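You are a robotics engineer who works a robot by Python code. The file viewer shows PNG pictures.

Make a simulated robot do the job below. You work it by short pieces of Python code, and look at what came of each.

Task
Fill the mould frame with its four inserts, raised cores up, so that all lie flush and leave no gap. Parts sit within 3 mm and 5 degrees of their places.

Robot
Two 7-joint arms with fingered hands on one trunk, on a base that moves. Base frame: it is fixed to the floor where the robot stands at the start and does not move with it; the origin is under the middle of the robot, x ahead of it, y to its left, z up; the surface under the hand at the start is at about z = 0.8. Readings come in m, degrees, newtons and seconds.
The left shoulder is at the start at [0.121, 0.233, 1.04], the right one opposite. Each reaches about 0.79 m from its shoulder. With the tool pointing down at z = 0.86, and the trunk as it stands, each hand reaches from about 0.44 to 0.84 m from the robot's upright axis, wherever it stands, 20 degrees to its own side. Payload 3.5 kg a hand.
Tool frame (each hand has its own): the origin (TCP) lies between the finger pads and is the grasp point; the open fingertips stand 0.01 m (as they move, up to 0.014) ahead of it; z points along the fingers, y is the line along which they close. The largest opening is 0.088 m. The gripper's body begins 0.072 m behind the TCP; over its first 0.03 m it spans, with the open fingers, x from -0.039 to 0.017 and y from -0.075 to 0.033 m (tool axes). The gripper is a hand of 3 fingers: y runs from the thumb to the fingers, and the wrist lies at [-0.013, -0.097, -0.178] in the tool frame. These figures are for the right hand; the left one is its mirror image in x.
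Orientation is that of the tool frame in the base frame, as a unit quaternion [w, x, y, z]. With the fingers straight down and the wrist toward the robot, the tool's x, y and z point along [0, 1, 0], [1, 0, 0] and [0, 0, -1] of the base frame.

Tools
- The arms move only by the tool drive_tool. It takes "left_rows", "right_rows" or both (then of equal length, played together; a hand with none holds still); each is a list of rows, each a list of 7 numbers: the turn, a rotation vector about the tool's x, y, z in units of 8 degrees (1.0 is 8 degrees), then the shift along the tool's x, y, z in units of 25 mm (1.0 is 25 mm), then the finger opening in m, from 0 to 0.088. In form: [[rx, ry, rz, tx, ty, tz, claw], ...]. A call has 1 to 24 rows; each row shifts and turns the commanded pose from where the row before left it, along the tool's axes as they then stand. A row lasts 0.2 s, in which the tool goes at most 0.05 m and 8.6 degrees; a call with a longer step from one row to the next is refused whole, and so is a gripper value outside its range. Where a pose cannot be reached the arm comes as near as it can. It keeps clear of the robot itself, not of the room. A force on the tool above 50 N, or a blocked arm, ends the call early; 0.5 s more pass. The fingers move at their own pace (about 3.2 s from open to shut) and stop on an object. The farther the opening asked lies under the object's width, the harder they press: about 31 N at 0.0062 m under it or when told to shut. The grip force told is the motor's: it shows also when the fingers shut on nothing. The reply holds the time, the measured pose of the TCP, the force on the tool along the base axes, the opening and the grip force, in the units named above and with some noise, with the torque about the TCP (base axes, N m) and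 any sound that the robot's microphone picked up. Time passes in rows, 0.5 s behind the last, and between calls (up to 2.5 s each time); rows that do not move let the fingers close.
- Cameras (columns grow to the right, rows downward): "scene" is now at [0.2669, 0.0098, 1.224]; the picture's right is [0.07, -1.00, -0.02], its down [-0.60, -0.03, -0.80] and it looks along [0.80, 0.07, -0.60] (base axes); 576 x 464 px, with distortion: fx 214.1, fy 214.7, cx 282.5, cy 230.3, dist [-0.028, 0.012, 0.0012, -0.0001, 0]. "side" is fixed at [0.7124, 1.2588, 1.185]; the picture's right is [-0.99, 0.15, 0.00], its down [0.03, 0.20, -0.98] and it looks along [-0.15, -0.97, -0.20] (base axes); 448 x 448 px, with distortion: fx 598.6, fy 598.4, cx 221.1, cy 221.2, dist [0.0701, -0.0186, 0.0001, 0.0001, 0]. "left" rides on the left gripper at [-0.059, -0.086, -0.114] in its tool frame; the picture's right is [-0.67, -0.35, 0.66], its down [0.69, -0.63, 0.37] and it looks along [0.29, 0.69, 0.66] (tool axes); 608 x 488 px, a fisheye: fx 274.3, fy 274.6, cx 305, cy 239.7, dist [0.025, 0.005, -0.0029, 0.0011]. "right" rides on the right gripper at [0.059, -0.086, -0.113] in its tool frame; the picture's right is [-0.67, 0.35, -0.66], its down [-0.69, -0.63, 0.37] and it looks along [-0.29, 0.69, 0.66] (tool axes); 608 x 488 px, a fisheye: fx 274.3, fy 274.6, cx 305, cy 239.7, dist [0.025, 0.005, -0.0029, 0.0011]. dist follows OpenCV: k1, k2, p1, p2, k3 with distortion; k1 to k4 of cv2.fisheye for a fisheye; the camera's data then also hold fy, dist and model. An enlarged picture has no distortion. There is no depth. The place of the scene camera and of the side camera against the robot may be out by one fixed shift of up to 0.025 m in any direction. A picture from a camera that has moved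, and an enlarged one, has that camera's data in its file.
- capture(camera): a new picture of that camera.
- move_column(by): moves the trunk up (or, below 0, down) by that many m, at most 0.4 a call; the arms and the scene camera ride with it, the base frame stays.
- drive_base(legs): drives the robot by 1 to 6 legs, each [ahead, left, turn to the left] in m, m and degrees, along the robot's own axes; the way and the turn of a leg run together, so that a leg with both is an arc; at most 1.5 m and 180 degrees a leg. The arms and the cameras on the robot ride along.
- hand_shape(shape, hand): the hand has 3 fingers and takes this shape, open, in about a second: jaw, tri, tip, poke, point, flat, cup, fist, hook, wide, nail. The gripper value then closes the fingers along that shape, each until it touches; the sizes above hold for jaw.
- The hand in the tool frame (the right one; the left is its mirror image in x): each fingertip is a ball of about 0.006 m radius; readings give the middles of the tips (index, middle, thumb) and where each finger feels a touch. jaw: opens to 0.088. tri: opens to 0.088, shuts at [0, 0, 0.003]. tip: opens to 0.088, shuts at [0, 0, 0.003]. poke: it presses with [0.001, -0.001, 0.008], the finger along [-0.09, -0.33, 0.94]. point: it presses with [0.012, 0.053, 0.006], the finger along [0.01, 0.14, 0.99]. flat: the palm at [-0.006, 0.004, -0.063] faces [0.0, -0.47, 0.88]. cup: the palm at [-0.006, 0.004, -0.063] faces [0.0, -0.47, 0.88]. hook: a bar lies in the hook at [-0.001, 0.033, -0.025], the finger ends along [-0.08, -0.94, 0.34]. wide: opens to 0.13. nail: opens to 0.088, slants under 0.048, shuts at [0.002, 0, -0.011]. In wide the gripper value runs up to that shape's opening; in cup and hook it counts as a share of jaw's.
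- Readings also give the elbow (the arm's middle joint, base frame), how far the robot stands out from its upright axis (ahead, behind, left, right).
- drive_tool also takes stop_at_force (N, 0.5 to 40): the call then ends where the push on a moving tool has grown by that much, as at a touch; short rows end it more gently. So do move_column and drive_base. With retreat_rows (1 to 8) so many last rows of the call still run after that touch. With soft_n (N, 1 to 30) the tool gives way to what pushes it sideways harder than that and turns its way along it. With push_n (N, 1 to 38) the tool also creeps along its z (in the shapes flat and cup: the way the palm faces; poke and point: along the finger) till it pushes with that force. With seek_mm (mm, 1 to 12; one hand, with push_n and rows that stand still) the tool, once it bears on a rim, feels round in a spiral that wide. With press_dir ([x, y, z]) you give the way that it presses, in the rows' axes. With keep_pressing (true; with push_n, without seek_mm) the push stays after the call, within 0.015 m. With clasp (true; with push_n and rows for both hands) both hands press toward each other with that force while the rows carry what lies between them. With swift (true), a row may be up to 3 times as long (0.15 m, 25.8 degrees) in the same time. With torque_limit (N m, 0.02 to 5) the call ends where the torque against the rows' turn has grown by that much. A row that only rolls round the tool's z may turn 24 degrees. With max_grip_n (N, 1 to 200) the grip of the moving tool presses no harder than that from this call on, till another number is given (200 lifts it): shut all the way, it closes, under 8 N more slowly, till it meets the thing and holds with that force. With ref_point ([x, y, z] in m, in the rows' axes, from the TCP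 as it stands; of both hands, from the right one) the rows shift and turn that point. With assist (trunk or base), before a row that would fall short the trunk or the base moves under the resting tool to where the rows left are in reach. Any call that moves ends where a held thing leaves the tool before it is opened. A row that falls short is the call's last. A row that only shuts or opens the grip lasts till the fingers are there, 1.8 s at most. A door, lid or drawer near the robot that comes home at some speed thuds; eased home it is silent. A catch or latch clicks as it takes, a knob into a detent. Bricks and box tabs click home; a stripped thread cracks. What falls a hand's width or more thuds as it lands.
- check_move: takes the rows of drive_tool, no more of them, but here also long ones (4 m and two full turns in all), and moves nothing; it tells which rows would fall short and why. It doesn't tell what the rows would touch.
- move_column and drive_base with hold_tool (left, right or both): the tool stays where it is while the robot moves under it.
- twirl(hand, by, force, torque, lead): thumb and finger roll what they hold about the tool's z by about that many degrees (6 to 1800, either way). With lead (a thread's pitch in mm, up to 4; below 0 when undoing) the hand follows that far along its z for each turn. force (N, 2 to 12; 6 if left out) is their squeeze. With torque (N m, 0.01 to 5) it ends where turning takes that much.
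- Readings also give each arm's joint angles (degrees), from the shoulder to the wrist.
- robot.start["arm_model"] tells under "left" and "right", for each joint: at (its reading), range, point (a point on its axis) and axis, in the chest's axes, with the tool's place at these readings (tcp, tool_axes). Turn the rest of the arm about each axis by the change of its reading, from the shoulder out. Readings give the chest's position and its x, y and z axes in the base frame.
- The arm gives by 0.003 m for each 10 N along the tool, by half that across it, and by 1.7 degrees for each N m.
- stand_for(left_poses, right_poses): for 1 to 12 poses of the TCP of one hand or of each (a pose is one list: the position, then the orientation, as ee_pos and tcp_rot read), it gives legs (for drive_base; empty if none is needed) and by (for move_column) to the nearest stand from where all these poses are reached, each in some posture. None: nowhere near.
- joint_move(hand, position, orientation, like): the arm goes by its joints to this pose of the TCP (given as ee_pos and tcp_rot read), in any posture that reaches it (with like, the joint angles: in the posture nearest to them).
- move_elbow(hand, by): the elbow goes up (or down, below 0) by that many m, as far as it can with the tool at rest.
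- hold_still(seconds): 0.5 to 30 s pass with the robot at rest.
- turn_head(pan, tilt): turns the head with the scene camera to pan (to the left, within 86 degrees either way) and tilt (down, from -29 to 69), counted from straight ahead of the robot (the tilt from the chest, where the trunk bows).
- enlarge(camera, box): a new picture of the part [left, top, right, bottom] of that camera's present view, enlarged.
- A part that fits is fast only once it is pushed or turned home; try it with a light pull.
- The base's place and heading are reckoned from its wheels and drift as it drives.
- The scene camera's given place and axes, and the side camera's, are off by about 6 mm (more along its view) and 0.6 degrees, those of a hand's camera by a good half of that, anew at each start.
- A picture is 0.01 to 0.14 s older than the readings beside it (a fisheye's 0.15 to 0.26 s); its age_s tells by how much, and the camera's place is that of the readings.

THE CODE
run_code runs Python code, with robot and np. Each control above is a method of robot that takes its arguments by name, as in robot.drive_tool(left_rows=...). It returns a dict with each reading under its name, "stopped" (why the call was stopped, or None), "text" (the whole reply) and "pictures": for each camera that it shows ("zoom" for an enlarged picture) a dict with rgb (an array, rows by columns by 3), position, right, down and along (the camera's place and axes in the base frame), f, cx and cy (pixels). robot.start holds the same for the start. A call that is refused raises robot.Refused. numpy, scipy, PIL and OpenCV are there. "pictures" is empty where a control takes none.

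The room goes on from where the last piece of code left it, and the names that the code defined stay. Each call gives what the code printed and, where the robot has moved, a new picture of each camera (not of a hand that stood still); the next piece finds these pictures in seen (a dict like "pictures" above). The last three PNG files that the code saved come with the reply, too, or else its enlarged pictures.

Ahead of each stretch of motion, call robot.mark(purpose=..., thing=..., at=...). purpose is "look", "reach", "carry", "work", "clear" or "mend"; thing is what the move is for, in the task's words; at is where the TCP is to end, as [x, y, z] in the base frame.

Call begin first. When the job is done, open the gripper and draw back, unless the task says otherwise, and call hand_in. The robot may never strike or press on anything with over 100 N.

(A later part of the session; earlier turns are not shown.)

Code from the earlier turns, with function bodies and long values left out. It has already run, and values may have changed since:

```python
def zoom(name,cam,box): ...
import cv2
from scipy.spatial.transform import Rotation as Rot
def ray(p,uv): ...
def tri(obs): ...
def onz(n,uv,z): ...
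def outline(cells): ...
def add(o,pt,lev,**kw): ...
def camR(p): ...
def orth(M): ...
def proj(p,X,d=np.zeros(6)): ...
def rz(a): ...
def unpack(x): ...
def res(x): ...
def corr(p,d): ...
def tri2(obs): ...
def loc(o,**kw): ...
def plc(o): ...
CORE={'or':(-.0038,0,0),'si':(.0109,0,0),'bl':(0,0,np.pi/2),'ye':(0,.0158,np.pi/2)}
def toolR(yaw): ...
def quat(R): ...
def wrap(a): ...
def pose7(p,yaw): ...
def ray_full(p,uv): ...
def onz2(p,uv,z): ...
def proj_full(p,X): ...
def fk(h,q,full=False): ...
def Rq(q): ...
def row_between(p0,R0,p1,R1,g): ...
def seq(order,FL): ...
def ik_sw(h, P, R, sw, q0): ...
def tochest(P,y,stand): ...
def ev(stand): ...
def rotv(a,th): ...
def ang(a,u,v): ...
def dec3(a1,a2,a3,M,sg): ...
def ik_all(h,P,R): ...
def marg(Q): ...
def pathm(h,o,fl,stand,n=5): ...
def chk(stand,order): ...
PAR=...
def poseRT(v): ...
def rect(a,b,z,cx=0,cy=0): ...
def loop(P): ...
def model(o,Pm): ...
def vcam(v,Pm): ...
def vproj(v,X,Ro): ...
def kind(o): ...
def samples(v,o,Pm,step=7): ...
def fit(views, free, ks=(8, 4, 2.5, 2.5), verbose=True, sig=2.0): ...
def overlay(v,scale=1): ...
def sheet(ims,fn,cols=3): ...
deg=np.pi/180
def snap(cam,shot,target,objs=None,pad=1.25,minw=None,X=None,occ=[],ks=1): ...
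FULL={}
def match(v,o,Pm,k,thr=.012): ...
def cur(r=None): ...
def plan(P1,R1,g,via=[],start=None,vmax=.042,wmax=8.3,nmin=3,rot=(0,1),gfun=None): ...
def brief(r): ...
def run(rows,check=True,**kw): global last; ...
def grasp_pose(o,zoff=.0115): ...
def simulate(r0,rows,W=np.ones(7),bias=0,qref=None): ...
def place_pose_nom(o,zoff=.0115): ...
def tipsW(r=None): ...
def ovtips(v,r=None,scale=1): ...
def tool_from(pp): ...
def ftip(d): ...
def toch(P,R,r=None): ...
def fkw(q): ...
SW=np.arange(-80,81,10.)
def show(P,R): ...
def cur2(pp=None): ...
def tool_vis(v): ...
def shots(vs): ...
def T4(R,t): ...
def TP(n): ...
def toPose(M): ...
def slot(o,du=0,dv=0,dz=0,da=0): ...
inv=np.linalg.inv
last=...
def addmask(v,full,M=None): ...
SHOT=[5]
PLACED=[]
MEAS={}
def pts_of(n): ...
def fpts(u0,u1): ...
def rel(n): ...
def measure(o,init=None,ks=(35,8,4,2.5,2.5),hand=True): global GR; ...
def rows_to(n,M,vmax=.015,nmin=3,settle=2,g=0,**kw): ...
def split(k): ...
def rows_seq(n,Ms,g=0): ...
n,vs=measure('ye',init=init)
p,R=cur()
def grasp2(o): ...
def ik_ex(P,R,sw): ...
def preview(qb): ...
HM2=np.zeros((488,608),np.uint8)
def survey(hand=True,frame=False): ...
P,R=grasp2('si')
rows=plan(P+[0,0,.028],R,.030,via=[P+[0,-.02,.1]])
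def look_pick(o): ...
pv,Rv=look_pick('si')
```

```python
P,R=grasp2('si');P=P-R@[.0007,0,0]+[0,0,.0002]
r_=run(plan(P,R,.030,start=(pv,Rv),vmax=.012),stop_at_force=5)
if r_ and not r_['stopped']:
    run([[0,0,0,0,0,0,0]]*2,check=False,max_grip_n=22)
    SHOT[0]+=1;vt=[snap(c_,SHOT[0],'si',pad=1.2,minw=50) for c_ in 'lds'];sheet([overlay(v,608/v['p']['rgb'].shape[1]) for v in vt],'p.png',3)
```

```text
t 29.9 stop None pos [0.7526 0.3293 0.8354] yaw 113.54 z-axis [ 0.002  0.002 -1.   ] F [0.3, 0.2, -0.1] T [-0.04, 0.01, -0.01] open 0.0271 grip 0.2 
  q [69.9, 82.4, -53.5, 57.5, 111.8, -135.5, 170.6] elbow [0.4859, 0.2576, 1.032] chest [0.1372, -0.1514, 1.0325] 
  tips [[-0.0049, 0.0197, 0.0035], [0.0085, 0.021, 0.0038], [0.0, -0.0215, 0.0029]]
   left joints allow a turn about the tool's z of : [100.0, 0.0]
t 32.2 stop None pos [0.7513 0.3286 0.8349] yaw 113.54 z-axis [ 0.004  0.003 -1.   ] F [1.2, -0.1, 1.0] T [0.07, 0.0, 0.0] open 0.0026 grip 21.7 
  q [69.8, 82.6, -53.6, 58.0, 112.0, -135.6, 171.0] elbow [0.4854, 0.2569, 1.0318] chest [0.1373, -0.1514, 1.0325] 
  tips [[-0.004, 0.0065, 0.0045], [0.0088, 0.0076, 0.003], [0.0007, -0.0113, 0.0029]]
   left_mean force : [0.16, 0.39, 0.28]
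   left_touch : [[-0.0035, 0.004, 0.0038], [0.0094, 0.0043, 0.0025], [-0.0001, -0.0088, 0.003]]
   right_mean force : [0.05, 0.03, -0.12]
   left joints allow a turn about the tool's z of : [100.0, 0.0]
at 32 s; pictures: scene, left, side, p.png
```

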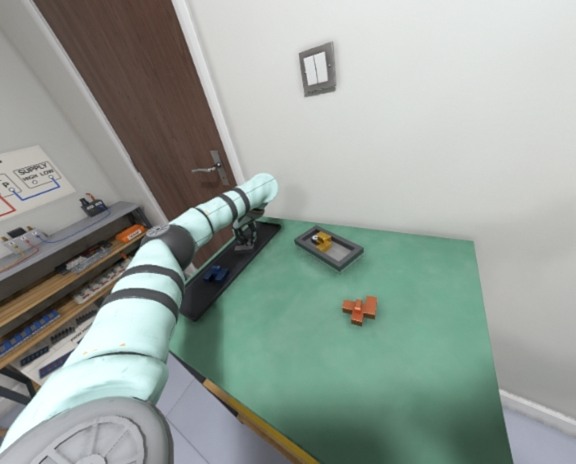

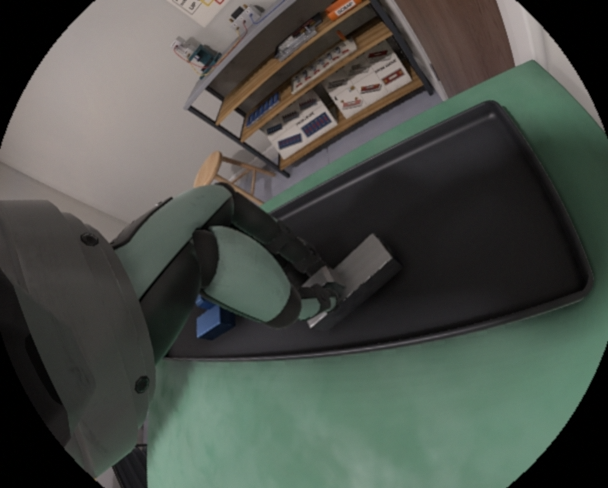

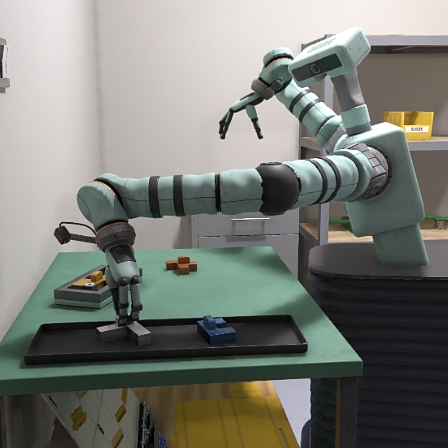

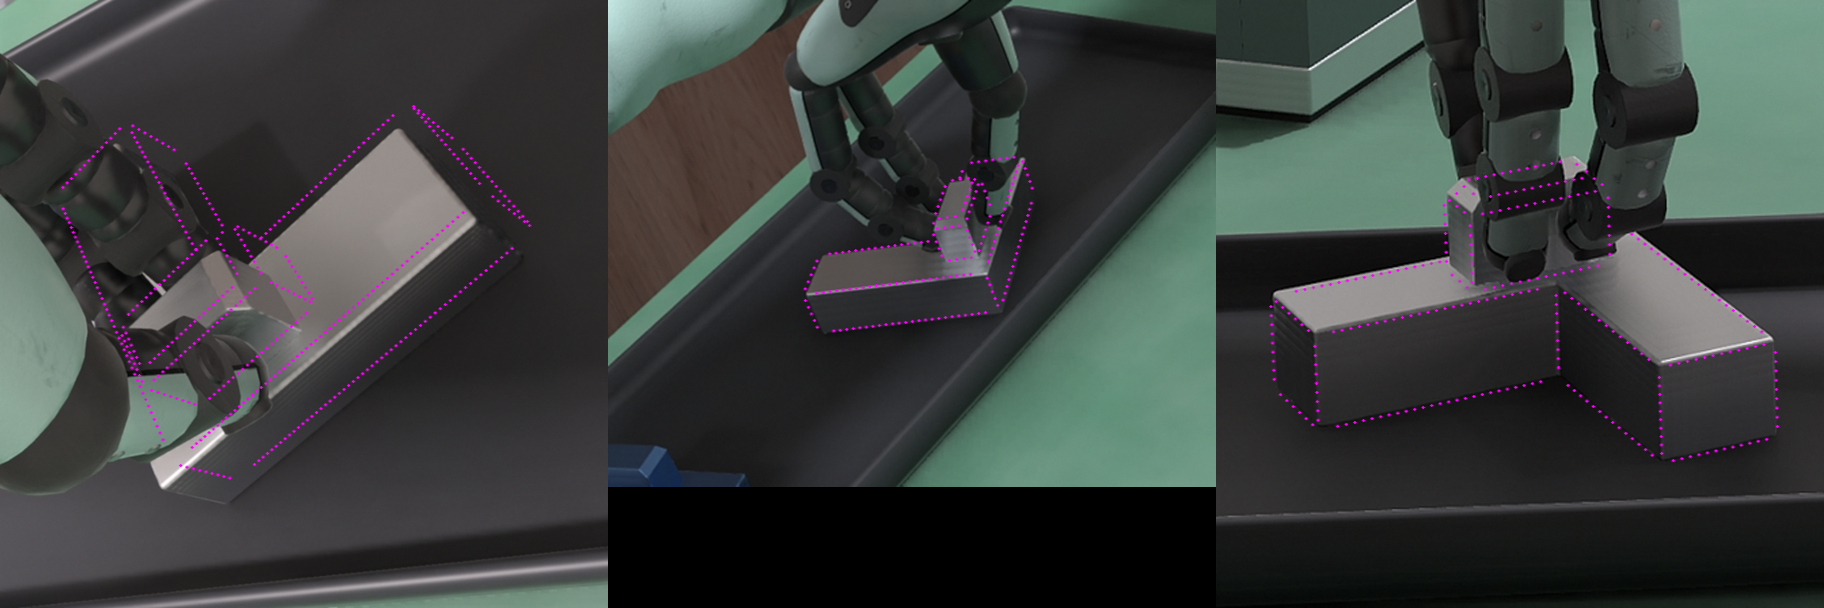

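```python
def set_GR(o):
    P,R=grasp2(o);return inv(T4(R,P))@TP(o)
GR=set_GR('si');Tg=slot('si')@inv(GR)
robot.mark(purpose='carry',thing='silver insert',at=list(map(float,Tg[:3,3])))
p,R=cur();run(plan(p+[0.003,-.012,.05],rz(-12*deg)@R,0,via=[p+[0,0,.035]],vmax=.018,rot=(.45,1)))
def in_hand(o):
    global GR
    SHOT[0]+=1;k=SHOT[0];n='%s@%d'%(o,k);FULL['l',k]=robot.capture(camera='left')['pictures']['left'];p,R=tool_from(FULL['l',k]);PAR[n]=toPose(T4(R,p)@GR)
    v=snap('l',k,n,pad=1.2);addmask(v,FULL['l',k]);fit([v],{n:(None,[.002]*3+[.05]*3)},ks=(35,12,8,4,2.5));GR=inv(T4(R,p))@TP(n)
    print('core in tool',((GR@[*(np.array(CORE[o][:2])+PAR['core_'+o]),.017,1])[:3]*1000).round(2),GR[:3,2].round(3),GR[:3,0].round(3))
    sheet([overlay(v),overlay(snap('s',k,n,pad=1.5),608/448)],'p.png');return n
n=in_hand('si')
```

```text
t 33.5 stop None pos [0.7551 0.3169 0.8846] yaw 101.82 z-axis [-0.002 -0.002 -1.   ] F [-0.1, 0.2, -4.4] T [-0.01, 0.0, 0.02] open 0.0022 grip 21.4 
  q [71.9, 88.1, -51.3, 67.1, 112.8, -137.8, 164.1] elbow [0.4731, 0.2702, 1.0558] chest [0.1376, -0.1511, 1.0324] 
  tips [[-0.0051, 0.0062, 0.0049], [0.0087, 0.0076, 0.0035], [0.0001, -0.0118, 0.0019]]
   left_touch : [[-0.0043, 0.0045, 0.0047], [0.0094, 0.0045, 0.0034], [0.0001, -0.0077, 0.0026]]
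   left joints allow a turn about the tool's z of : [170.0, -10.0]
l13_si@13/si@13:238,0.16
si@13 [739.5  308.58 855.28  -4.35   0.17  10.28] +- [0.09 0.16 0.31 0.21 0.23 0.16]
core in tool [ 3.24 -3.38 12.86] [-0.018  0.071 -0.997] [-0.999 -0.028  0.016]
at 34 s; pictures: scene, left, side, p.png
```

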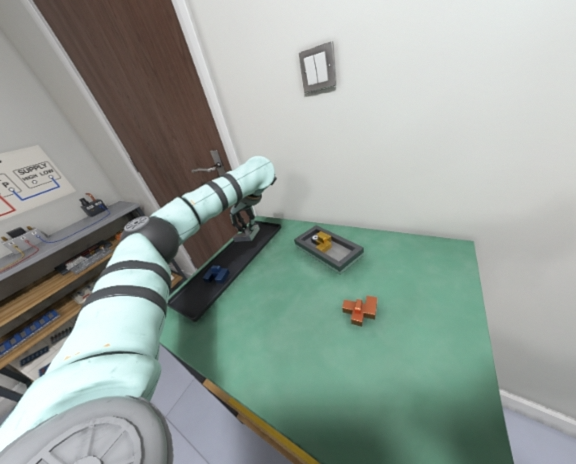

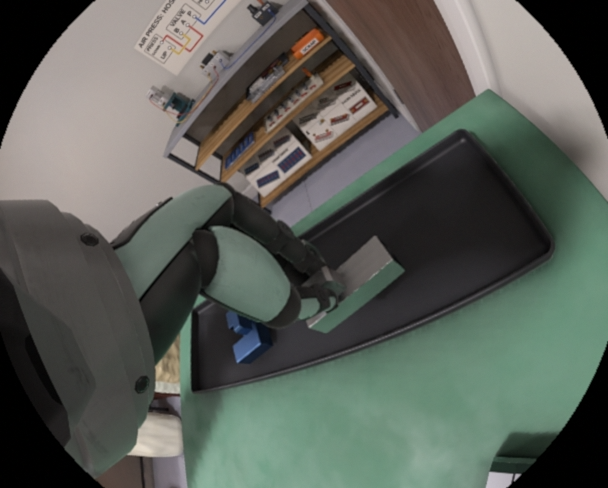

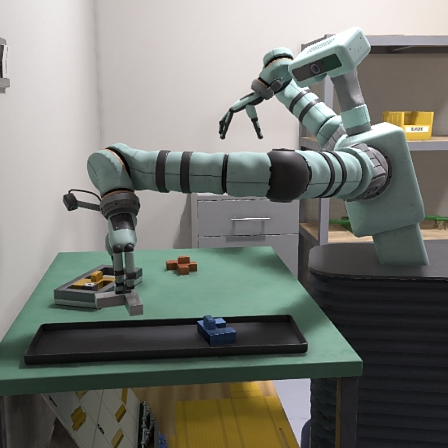

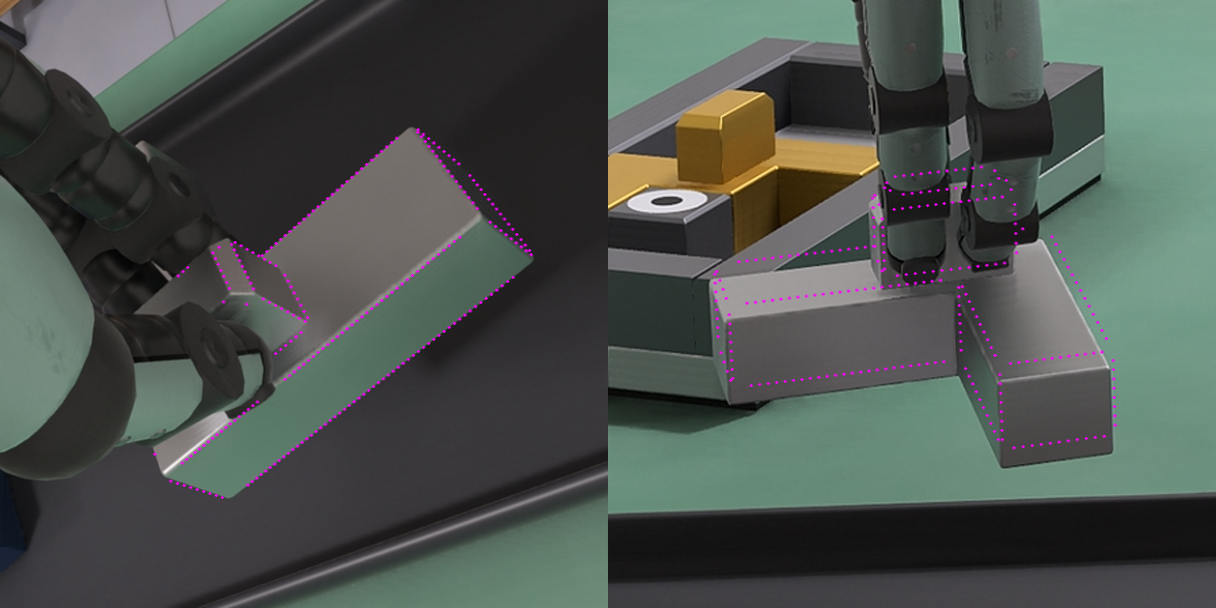

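```python
def carry_rows(o,dz,via_h=.075,bias=np.array([.0014,-.0012,.0004]),rot=(0,.85),settle=3):
    Tg=slot(o,dz=dz)@inv(GR);P=Tg[:3,3]+bias;p,_=cur()
    return plan(P,Tg[:3,:3],0,via=[P+[0,0,via_h*.6]+.12*np.r_[(p-P)[:2],0],P+[0,0,.025]],rot=rot)+[[0]*7]*settle
rows=carry_rows('si',.027);print(len(rows))
def trace(rows):
    p,R=cur();out=[]
    for w in rows:
        p=p+R@np.array(w[3:6])*.025;R=R@Rot.from_rotvec(np.radians(np.array(w[:3])*8)).as_matrix();out.append([*p,np.degrees(np.arctan2(R[1,1],R[0,1]))])
    return np.array(out)
print(trace(rows).round(3))
```

```text
21
[[  0.756   0.312   0.885  98.596]
 [  0.759   0.304   0.887  92.147]
 [  0.762   0.292   0.889  84.087]
 [  0.765   0.281   0.891  76.028]
 [  0.768   0.27    0.893  67.969]
 [  0.771   0.259   0.895  59.911]
 [  0.774   0.248   0.896  51.854]
 [  0.777   0.237   0.898  43.796]
 [  0.781   0.226   0.9    35.738]
 [  0.784   0.215   0.901  27.679]
 [  0.787   0.203   0.903  19.619]
 [  0.79    0.192   0.904  11.556]
 [  0.793   0.181   0.905   3.49 ]
 [  0.796   0.17    0.906  -4.578]
 [  0.799   0.158   0.906 -12.65 ]
 [  0.802   0.148   0.903 -20.726]
 [  0.805   0.139   0.885 -24.047]
 [  0.805   0.138   0.868 -24.047]
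 [  0.805   0.138   0.868 -24.047]
 [  0.805   0.138   0.868 -24.047]
 [  0.805   0.138   0.868 -24.047]]
at 34 s; pictures: none, as the robot has not moved
```

```python
def carry_rows(o,dz,via_h=.075,bias=np.array([.0014,-.0012,.0004]),rot=(0,.85),settle=3,vmax=.014):
    Tg=slot(o,dz=dz)@inv(GR);P=Tg[:3,3]+bias;p,_=cur()
    return plan(P,Tg[:3,:3],0,via=[P+[0,0,via_h*.6]+.12*np.r_[(p-P)[:2],0],P+[0,0,.025]],rot=rot,vmax=vmax)+[[0]*7]*settle
rows=carry_rows('si',.025);print(len(rows),trace(rows)[-8:].round(3))
if run(rows): n,vs=measure('si',init=toPose(slot('si',dz=.025)))
```

```text
23 [[  0.801   0.151   0.903 -17.895]
 [  0.804   0.143   0.895 -24.047]
 [  0.805   0.139   0.882 -24.047]
 [  0.805   0.138   0.872 -24.047]
 [  0.805   0.138   0.866 -24.047]
 [  0.805   0.138   0.866 -24.047]
 [  0.805   0.138   0.866 -24.047]
 [  0.805   0.138   0.866 -24.047]]
t 38.2 stop None pos [0.8036 0.1386 0.8653] yaw -24.31 z-axis [ 0.054 -0.039 -0.998] F [-0.4, -0.1, -3.1] T [0.0, 0.01, 0.0] open 0.0022 grip 22.7 
  q [48.4, 91.6, -29.7, 85.7, 106.5, -57.2, 18.7] elbow [0.4381, 0.3002, 1.0394] chest [0.1376, -0.1512, 1.0324] 
  tips [[-0.0052, 0.0079, 0.006], [0.0087, 0.0076, 0.0035], [-0.0009, -0.0112, 0.0022]]
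   left_mean force : [-0.24, 0.07, -4.1]
   left_touch : [[-0.0049, 0.0043, 0.0035], [0.0089, 0.003, 0.0033], [-0.001, -0.0077, 0.0022]]
   right_mean force : [-0.26, 0.19, -0.21]
   left joints allow a turn about the tool's z of : [70.0, -110.0]
l14_si@14/frame:361,0.11 l14_si@14/si@14:239,0.41 l14_si@14/ye:189,0.44 l14_fa/frame:475,0.16 l14_fa/si@14:191,0.34 l14_fa/ye:172,0.29 l14_fb/frame:508,0.22 l14_fb/si@14:46,0.18 l14_fb/ye:74,0.36 d14_all/frame:404,0.14 d14_all/si@14:126,0.44 d14_all/ye:102,0.23 s14_si@14/frame:275,0.17 s14_si@14/si@14:179,0.56 s14_si@14/ye:24,0.39 s14_all/frame:269,0.12 s14_all/si@14:131,0.47 s14_all/ye:18,0.23
sh_l14 [ 2.19  0.94 -1.41 -0.07 -0.11 -0.05] +- [0.15 0.15 0.07 0.04 0.05 0.03]
sh_d14 [-0.18 -0.45 -0.17 -0.04  0.01 -0.01] +- [1.   0.99 0.56 0.08 0.09 0.07]
si@14 [ 806.04  152.77  834.05    0.81    2.73 -113.3 ] +- [0.07 0.06 0.07 0.12 0.12 0.11]
si@14 off slot (u,v,z) mm [-0.04  1.04 22.6 ] rot deg [2.82 0.39 2.34]
tool seen [0.8031 0.139  0.8647] minus read [-0.5  0.4 -0.6] [ 0.05 -0.05  0.11] core in tool [ 2.89 -2.93 13.36] piece z in tool [-0.006  0.115 -0.993]
at 38 s; pictures: scene, left, side, m.png
```

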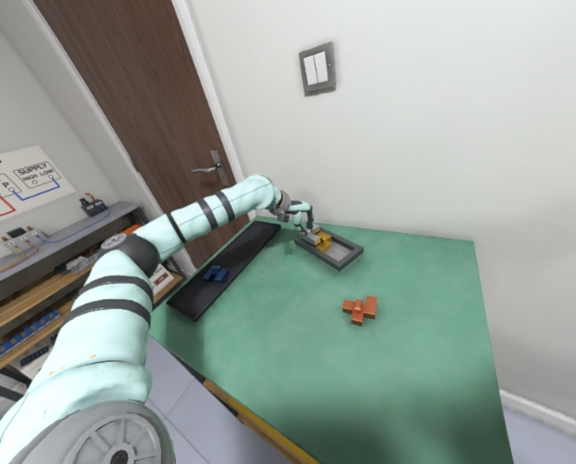

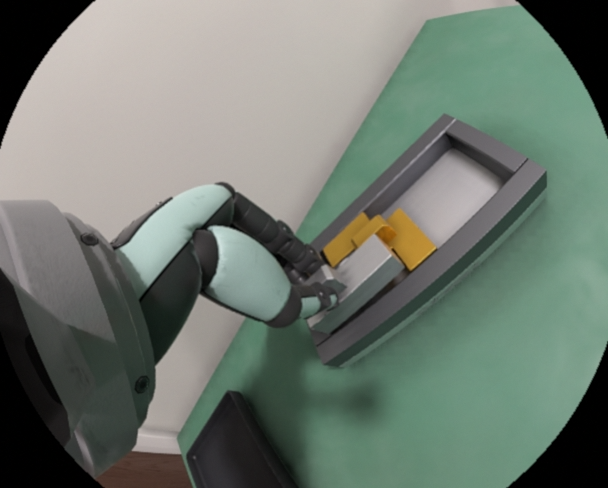

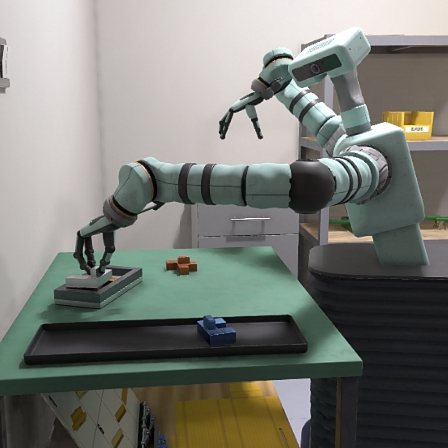

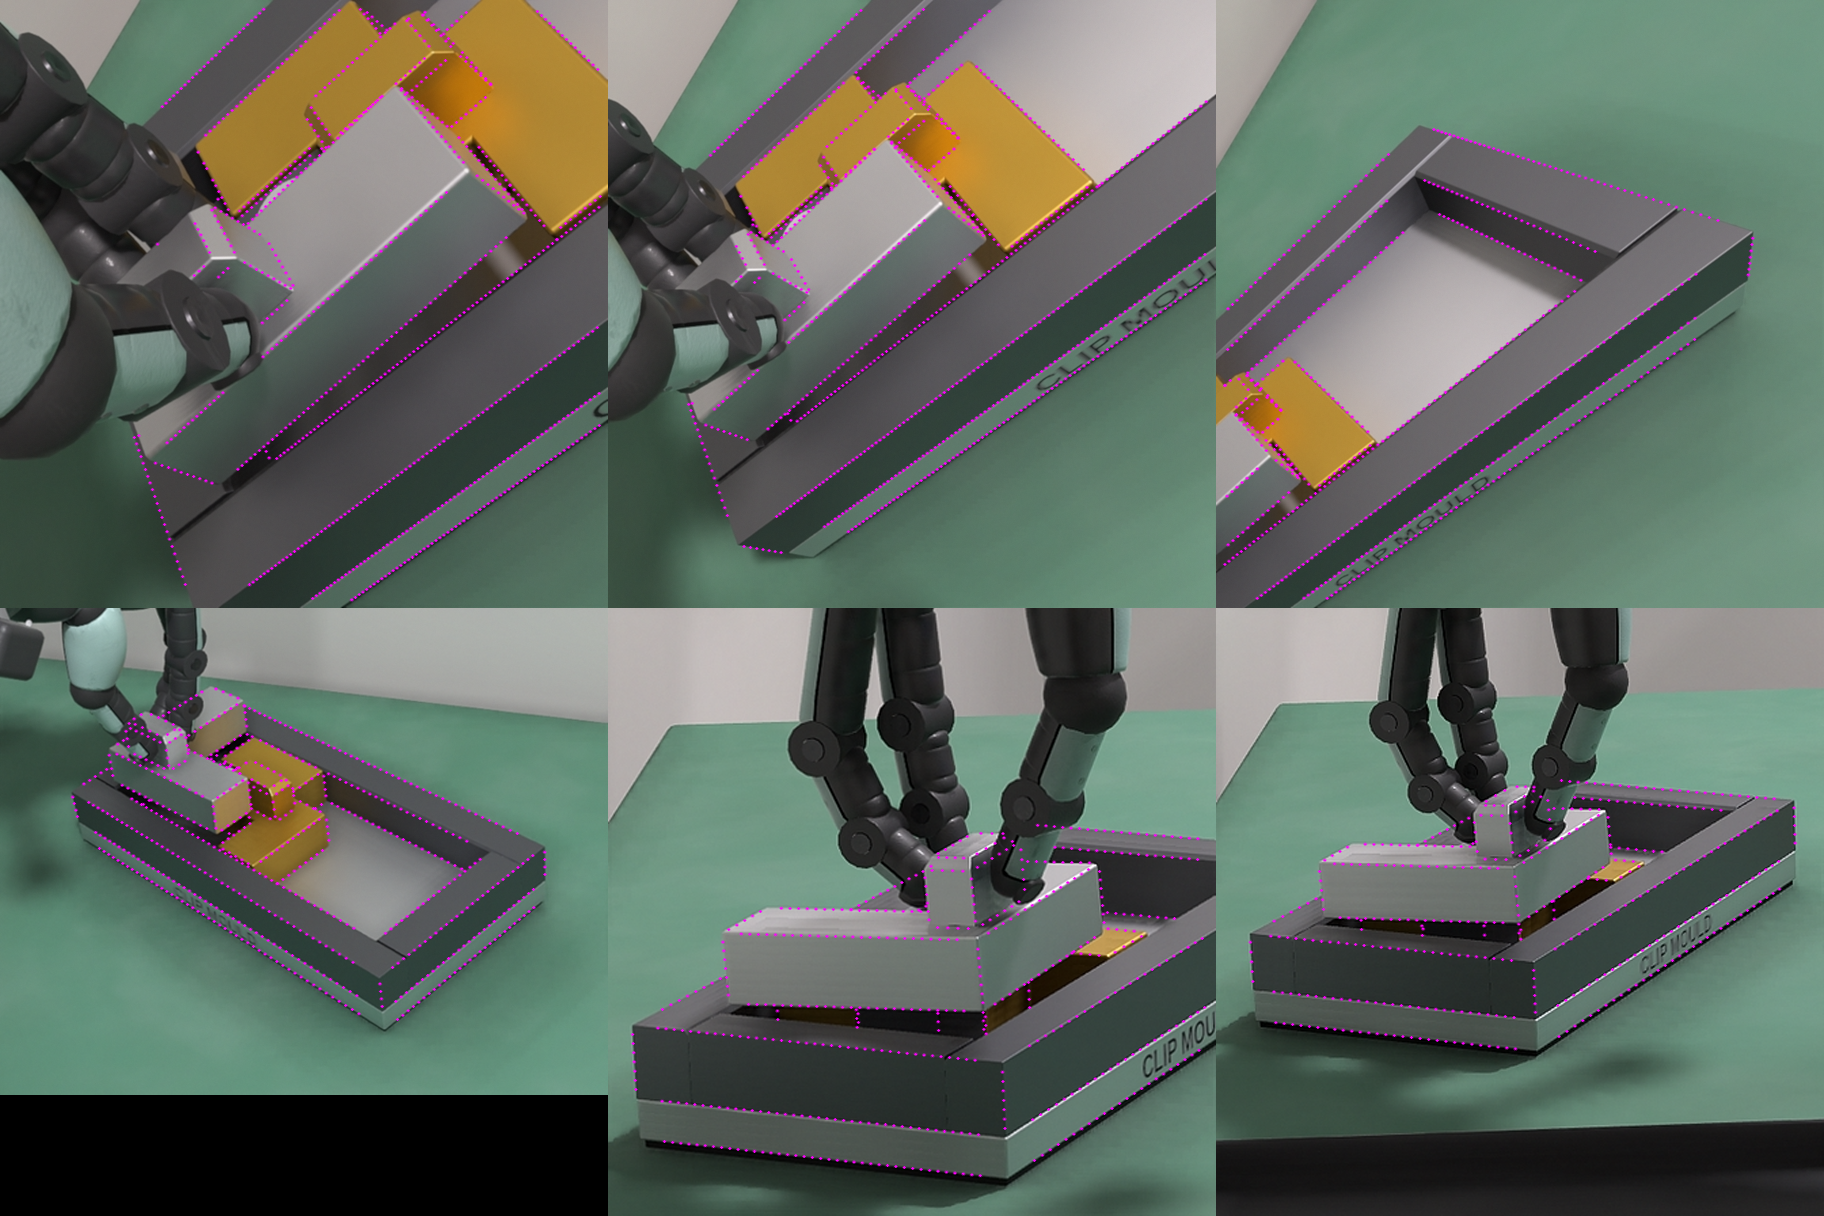

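```python
M=slot('si',du=.0001,dz=.0195)
run(rows_to(n,M,nmin=3,settle=2),stop_at_force=4)
n,vs=measure('si',init=toPose(M));split(SHOT[0])
```

```text
t 39.4 stop None pos [0.8034 0.137  0.8613] yaw -26.42 z-axis [ 0.1   -0.055 -0.993] F [-0.4, 0.0, -3.2] T [-0.01, 0.04, -0.03] open 0.0025 grip 22.6 
  q [44.4, 92.4, -27.8, 86.9, 107.1, -51.5, 13.6] elbow [0.4313, 0.3023, 1.0381] chest [0.1375, -0.1512, 1.0324] 
  tips [[-0.0062, 0.007, 0.0046], [0.0093, 0.0076, 0.0044], [-0.0009, -0.0112, 0.0022]]
   left_mean force : [-0.7, -0.17, -3.83]
   left_touch : [[-0.0064, 0.0042, 0.0046], [0.0096, 0.0042, 0.003], [-0.0003, -0.0079, 0.0032]]
   right_mean force : [-0.08, -0.42, 0.03]
   left joints allow a turn about the tool's z of : [80.0, -110.0]
l15_si@15/frame:363,0.22 l15_si@15/si@15:264,0.49 l15_si@15/ye:154,0.44 l15_fa/frame:471,0.30 l15_fa/si@15:189,0.33 l15_fa/ye:149,0.29 l15_fb/frame:505,0.20 l15_fb/si@15:52,0.30 l15_fb/ye:65,0.40 d15_all/frame:403,0.12 d15_all/si@15:127,0.45 d15_all/ye:104,0.23 s15_si@15/frame:277,0.17 s15_si@15/si@15:179,0.54 s15_si@15/ye:16,0.48 s15_all/frame:270,0.14 s15_all/si@15:134,0.38 s15_all/ye:9,0.18
sh_l15 [ 1.23  1.09 -2.43  0.06 -0.05 -0.17] +- [0.15 0.16 0.07 0.04 0.05 0.03]
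sh_d15 [-0.04 -0.5  -0.56 -0.03 -0.    0.02] +- [1.   1.   0.56 0.08 0.09 0.07]
si@15 [ 807.29  151.16  829.9    -1.      0.22 -116.82] +- [0.07 0.06 0.07 0.12 0.11 0.1 ]
si@15 off slot (u,v,z) mm [-1.76  0.01 19.3 ] rot deg [-0.24  1.   -1.17]
tool seen [0.8024 0.1388 0.8609] minus read [-1.   1.8 -0.4] [-0.14 -0.02 -0.08] core in tool [ 2.44 -2.92 13.53] piece z in tool [ 0.01   0.111 -0.994]
l si@15 off slot (u,v,z) mm [-1.81  0.21 19.58] rot deg [-0.14  0.97 -1.21]
     tool [0.8024 0.1388 0.8609] core in tool [ 2.39 -3.03 13.28] [ 0.01   0.113 -0.994] [-1.    -0.004 -0.011]
ds si@15 off slot (u,v,z) mm [-2.14 -0.14 19.08] rot deg [-0.37  0.82 -1.35]
d si@15 off slot (u,v,z) mm [-2.19  0.11 19.23] rot deg [-0.1   0.55 -1.12]
s si@15 off slot (u,v,z) mm [-1.38  0.33 19.35] rot deg [-0.36  0.86 -1.45]
lds si@15 off slot (u,v,z) mm [-1.77  0.   19.3 ] rot deg [-0.24  1.01 -1.19]
     tool [0.8024 0.1388 0.8609] core in tool [ 2.44 -2.92 13.54] [ 0.011  0.111 -0.994] [-1.    -0.004 -0.011]
at 39 s; pictures: scene, left, side, m.png
```

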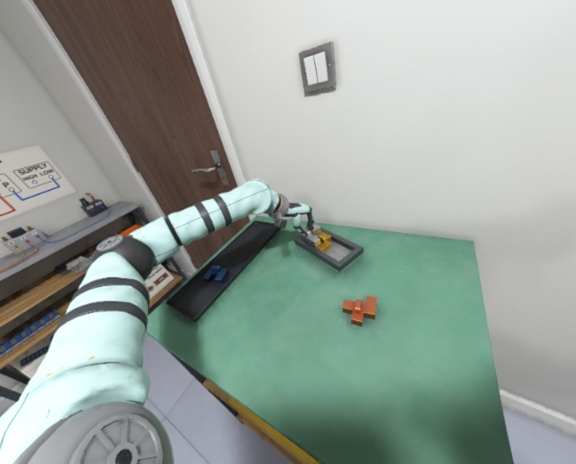

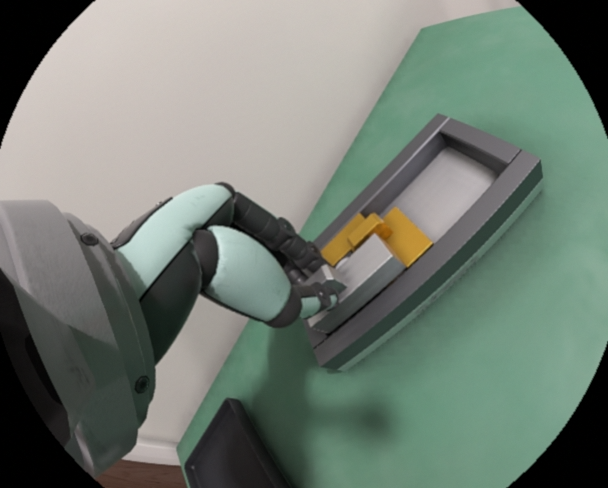

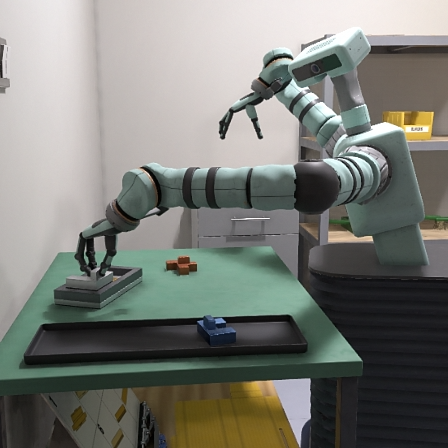

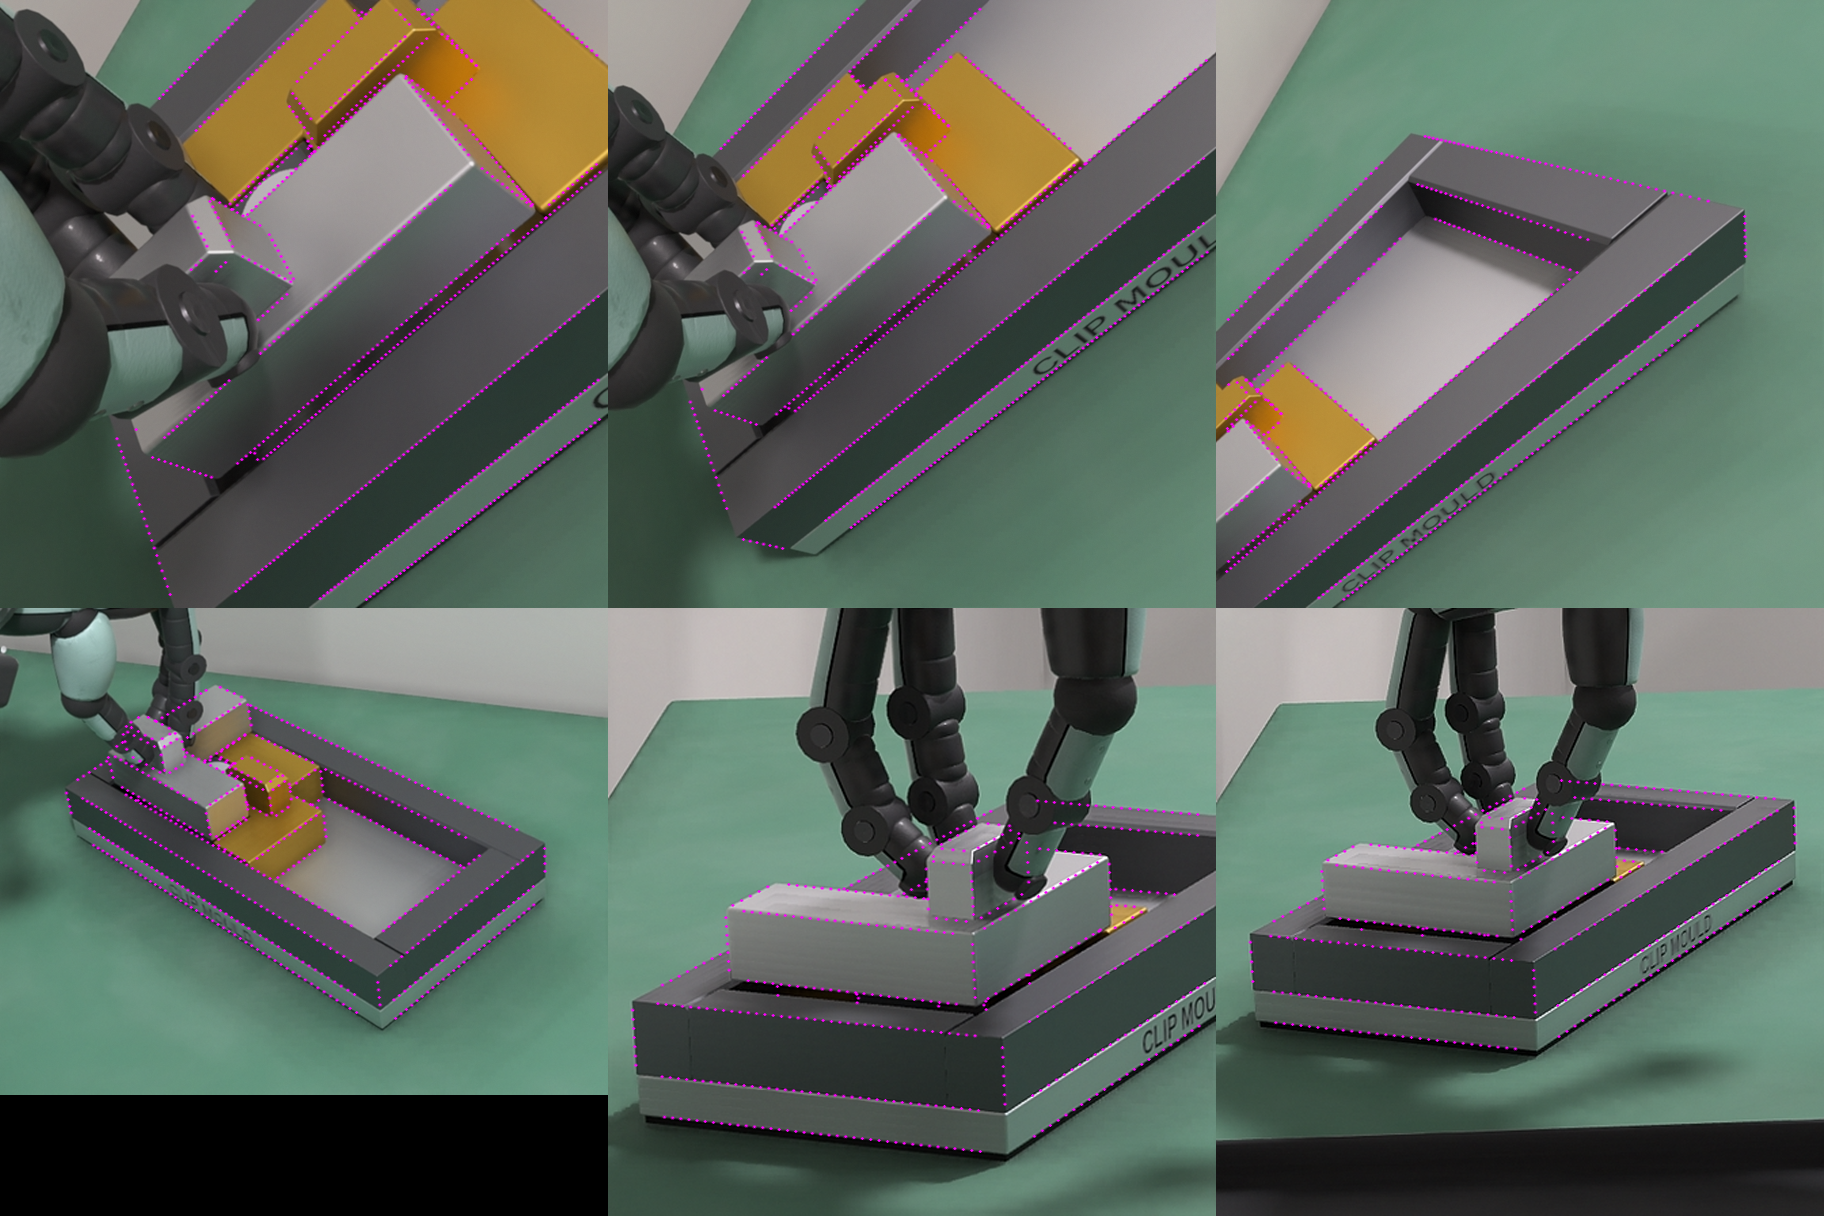

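```python
def after(o):
    k=SHOT[0];n0,_,r0=MEAS[k];p0,R0=cur(r0);p1,R1=cur()
    return measure(o,init=toPose(T4(R1,p1)@inv(T4(R0,p0))@TP(n0)))
Ms=[slot('si',du=b/1000,dv=b*.7/1000,dz=z/1000) for z,b in((19.3,.4),(19,.4),(18.2,.4),(17.2,.4),(16,.3),(14.5,.2),(12.5,.1),(10,.1),(7,.1),(4,.1),(1.5,.1),(.2,.1),(-.2,.1))]
run(rows_seq(n,Ms),stop_at_force=6)
n,vs=after('si')
```

```text
t 42.2 stop None pos [0.8048 0.1383 0.8434] yaw -25.74 z-axis [ 0.108 -0.041 -0.993] F [-0.4, -1.0, -2.5] T [-0.02, 0.05, 0.02] open 0.0029 grip 21.6 
  q [43.2, 91.4, -28.8, 87.4, 102.6, -48.9, 15.4] elbow [0.4358, 0.3064, 1.0353] chest [0.1375, -0.1512, 1.0324] 
  tips [[-0.0062, 0.007, 0.0046], [0.0093, 0.0076, 0.0044], [-0.0009, -0.0112, 0.0022]]
   left_touch : [[-0.0059, 0.005, 0.0043], [0.0107, 0.0044, 0.0036], [-0.0003, -0.0076, 0.0041]]
   left joints allow a turn about the tool's z of : [80.0, -110.0]
l16_si@16/frame:414,0.23 l16_si@16/si@16:140,0.38 l16_si@16/ye:165,0.36 l16_fa/frame:497,0.27 l16_fa/si@16:104,0.72 l16_fa/ye:182,0.35 l16_fb/frame:493,0.22 l16_fb/si@16:29,0.59 l16_fb/ye:72,0.35 d16_all/frame:427,0.15 d16_all/si@16:82,0.52 d16_all/ye:111,0.26 s16_si@16/frame:298,0.32 s16_si@16/si@16:113,0.46 s16_si@16/ye:75,1.01 s16_all/frame:290,0.15 s16_all/si@16:90,0.29 s16_all/ye:62,0.84
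sh_l16 [ 1.18  1.06 -1.71 -0.06 -0.   -0.07] +- [0.14 0.14 0.07 0.04 0.05 0.03]
sh_d16 [-0.39 -0.44  0.1  -0.06  0.04 -0.01] +- [0.99 1.01 0.58 0.08 0.09 0.08]
si@16 [ 808.18  152.07  811.1    -0.44    0.08 -116.18] +- [0.12 0.12 0.09 0.18 0.16 0.18]
si@16 off slot (u,v,z) mm [-0.41 -0.55  0.34] rot deg [-0.12  0.43 -0.54]
tool seen [0.803  0.1392 0.8424] minus read [-1.8  0.9 -1. ] [-0.01  0.02  0.12] core in tool [ 2.66 -2.76 14.07] piece z in tool [ 0.017  0.113 -0.993]
at 42 s; pictures: scene, left, side, m.png
```

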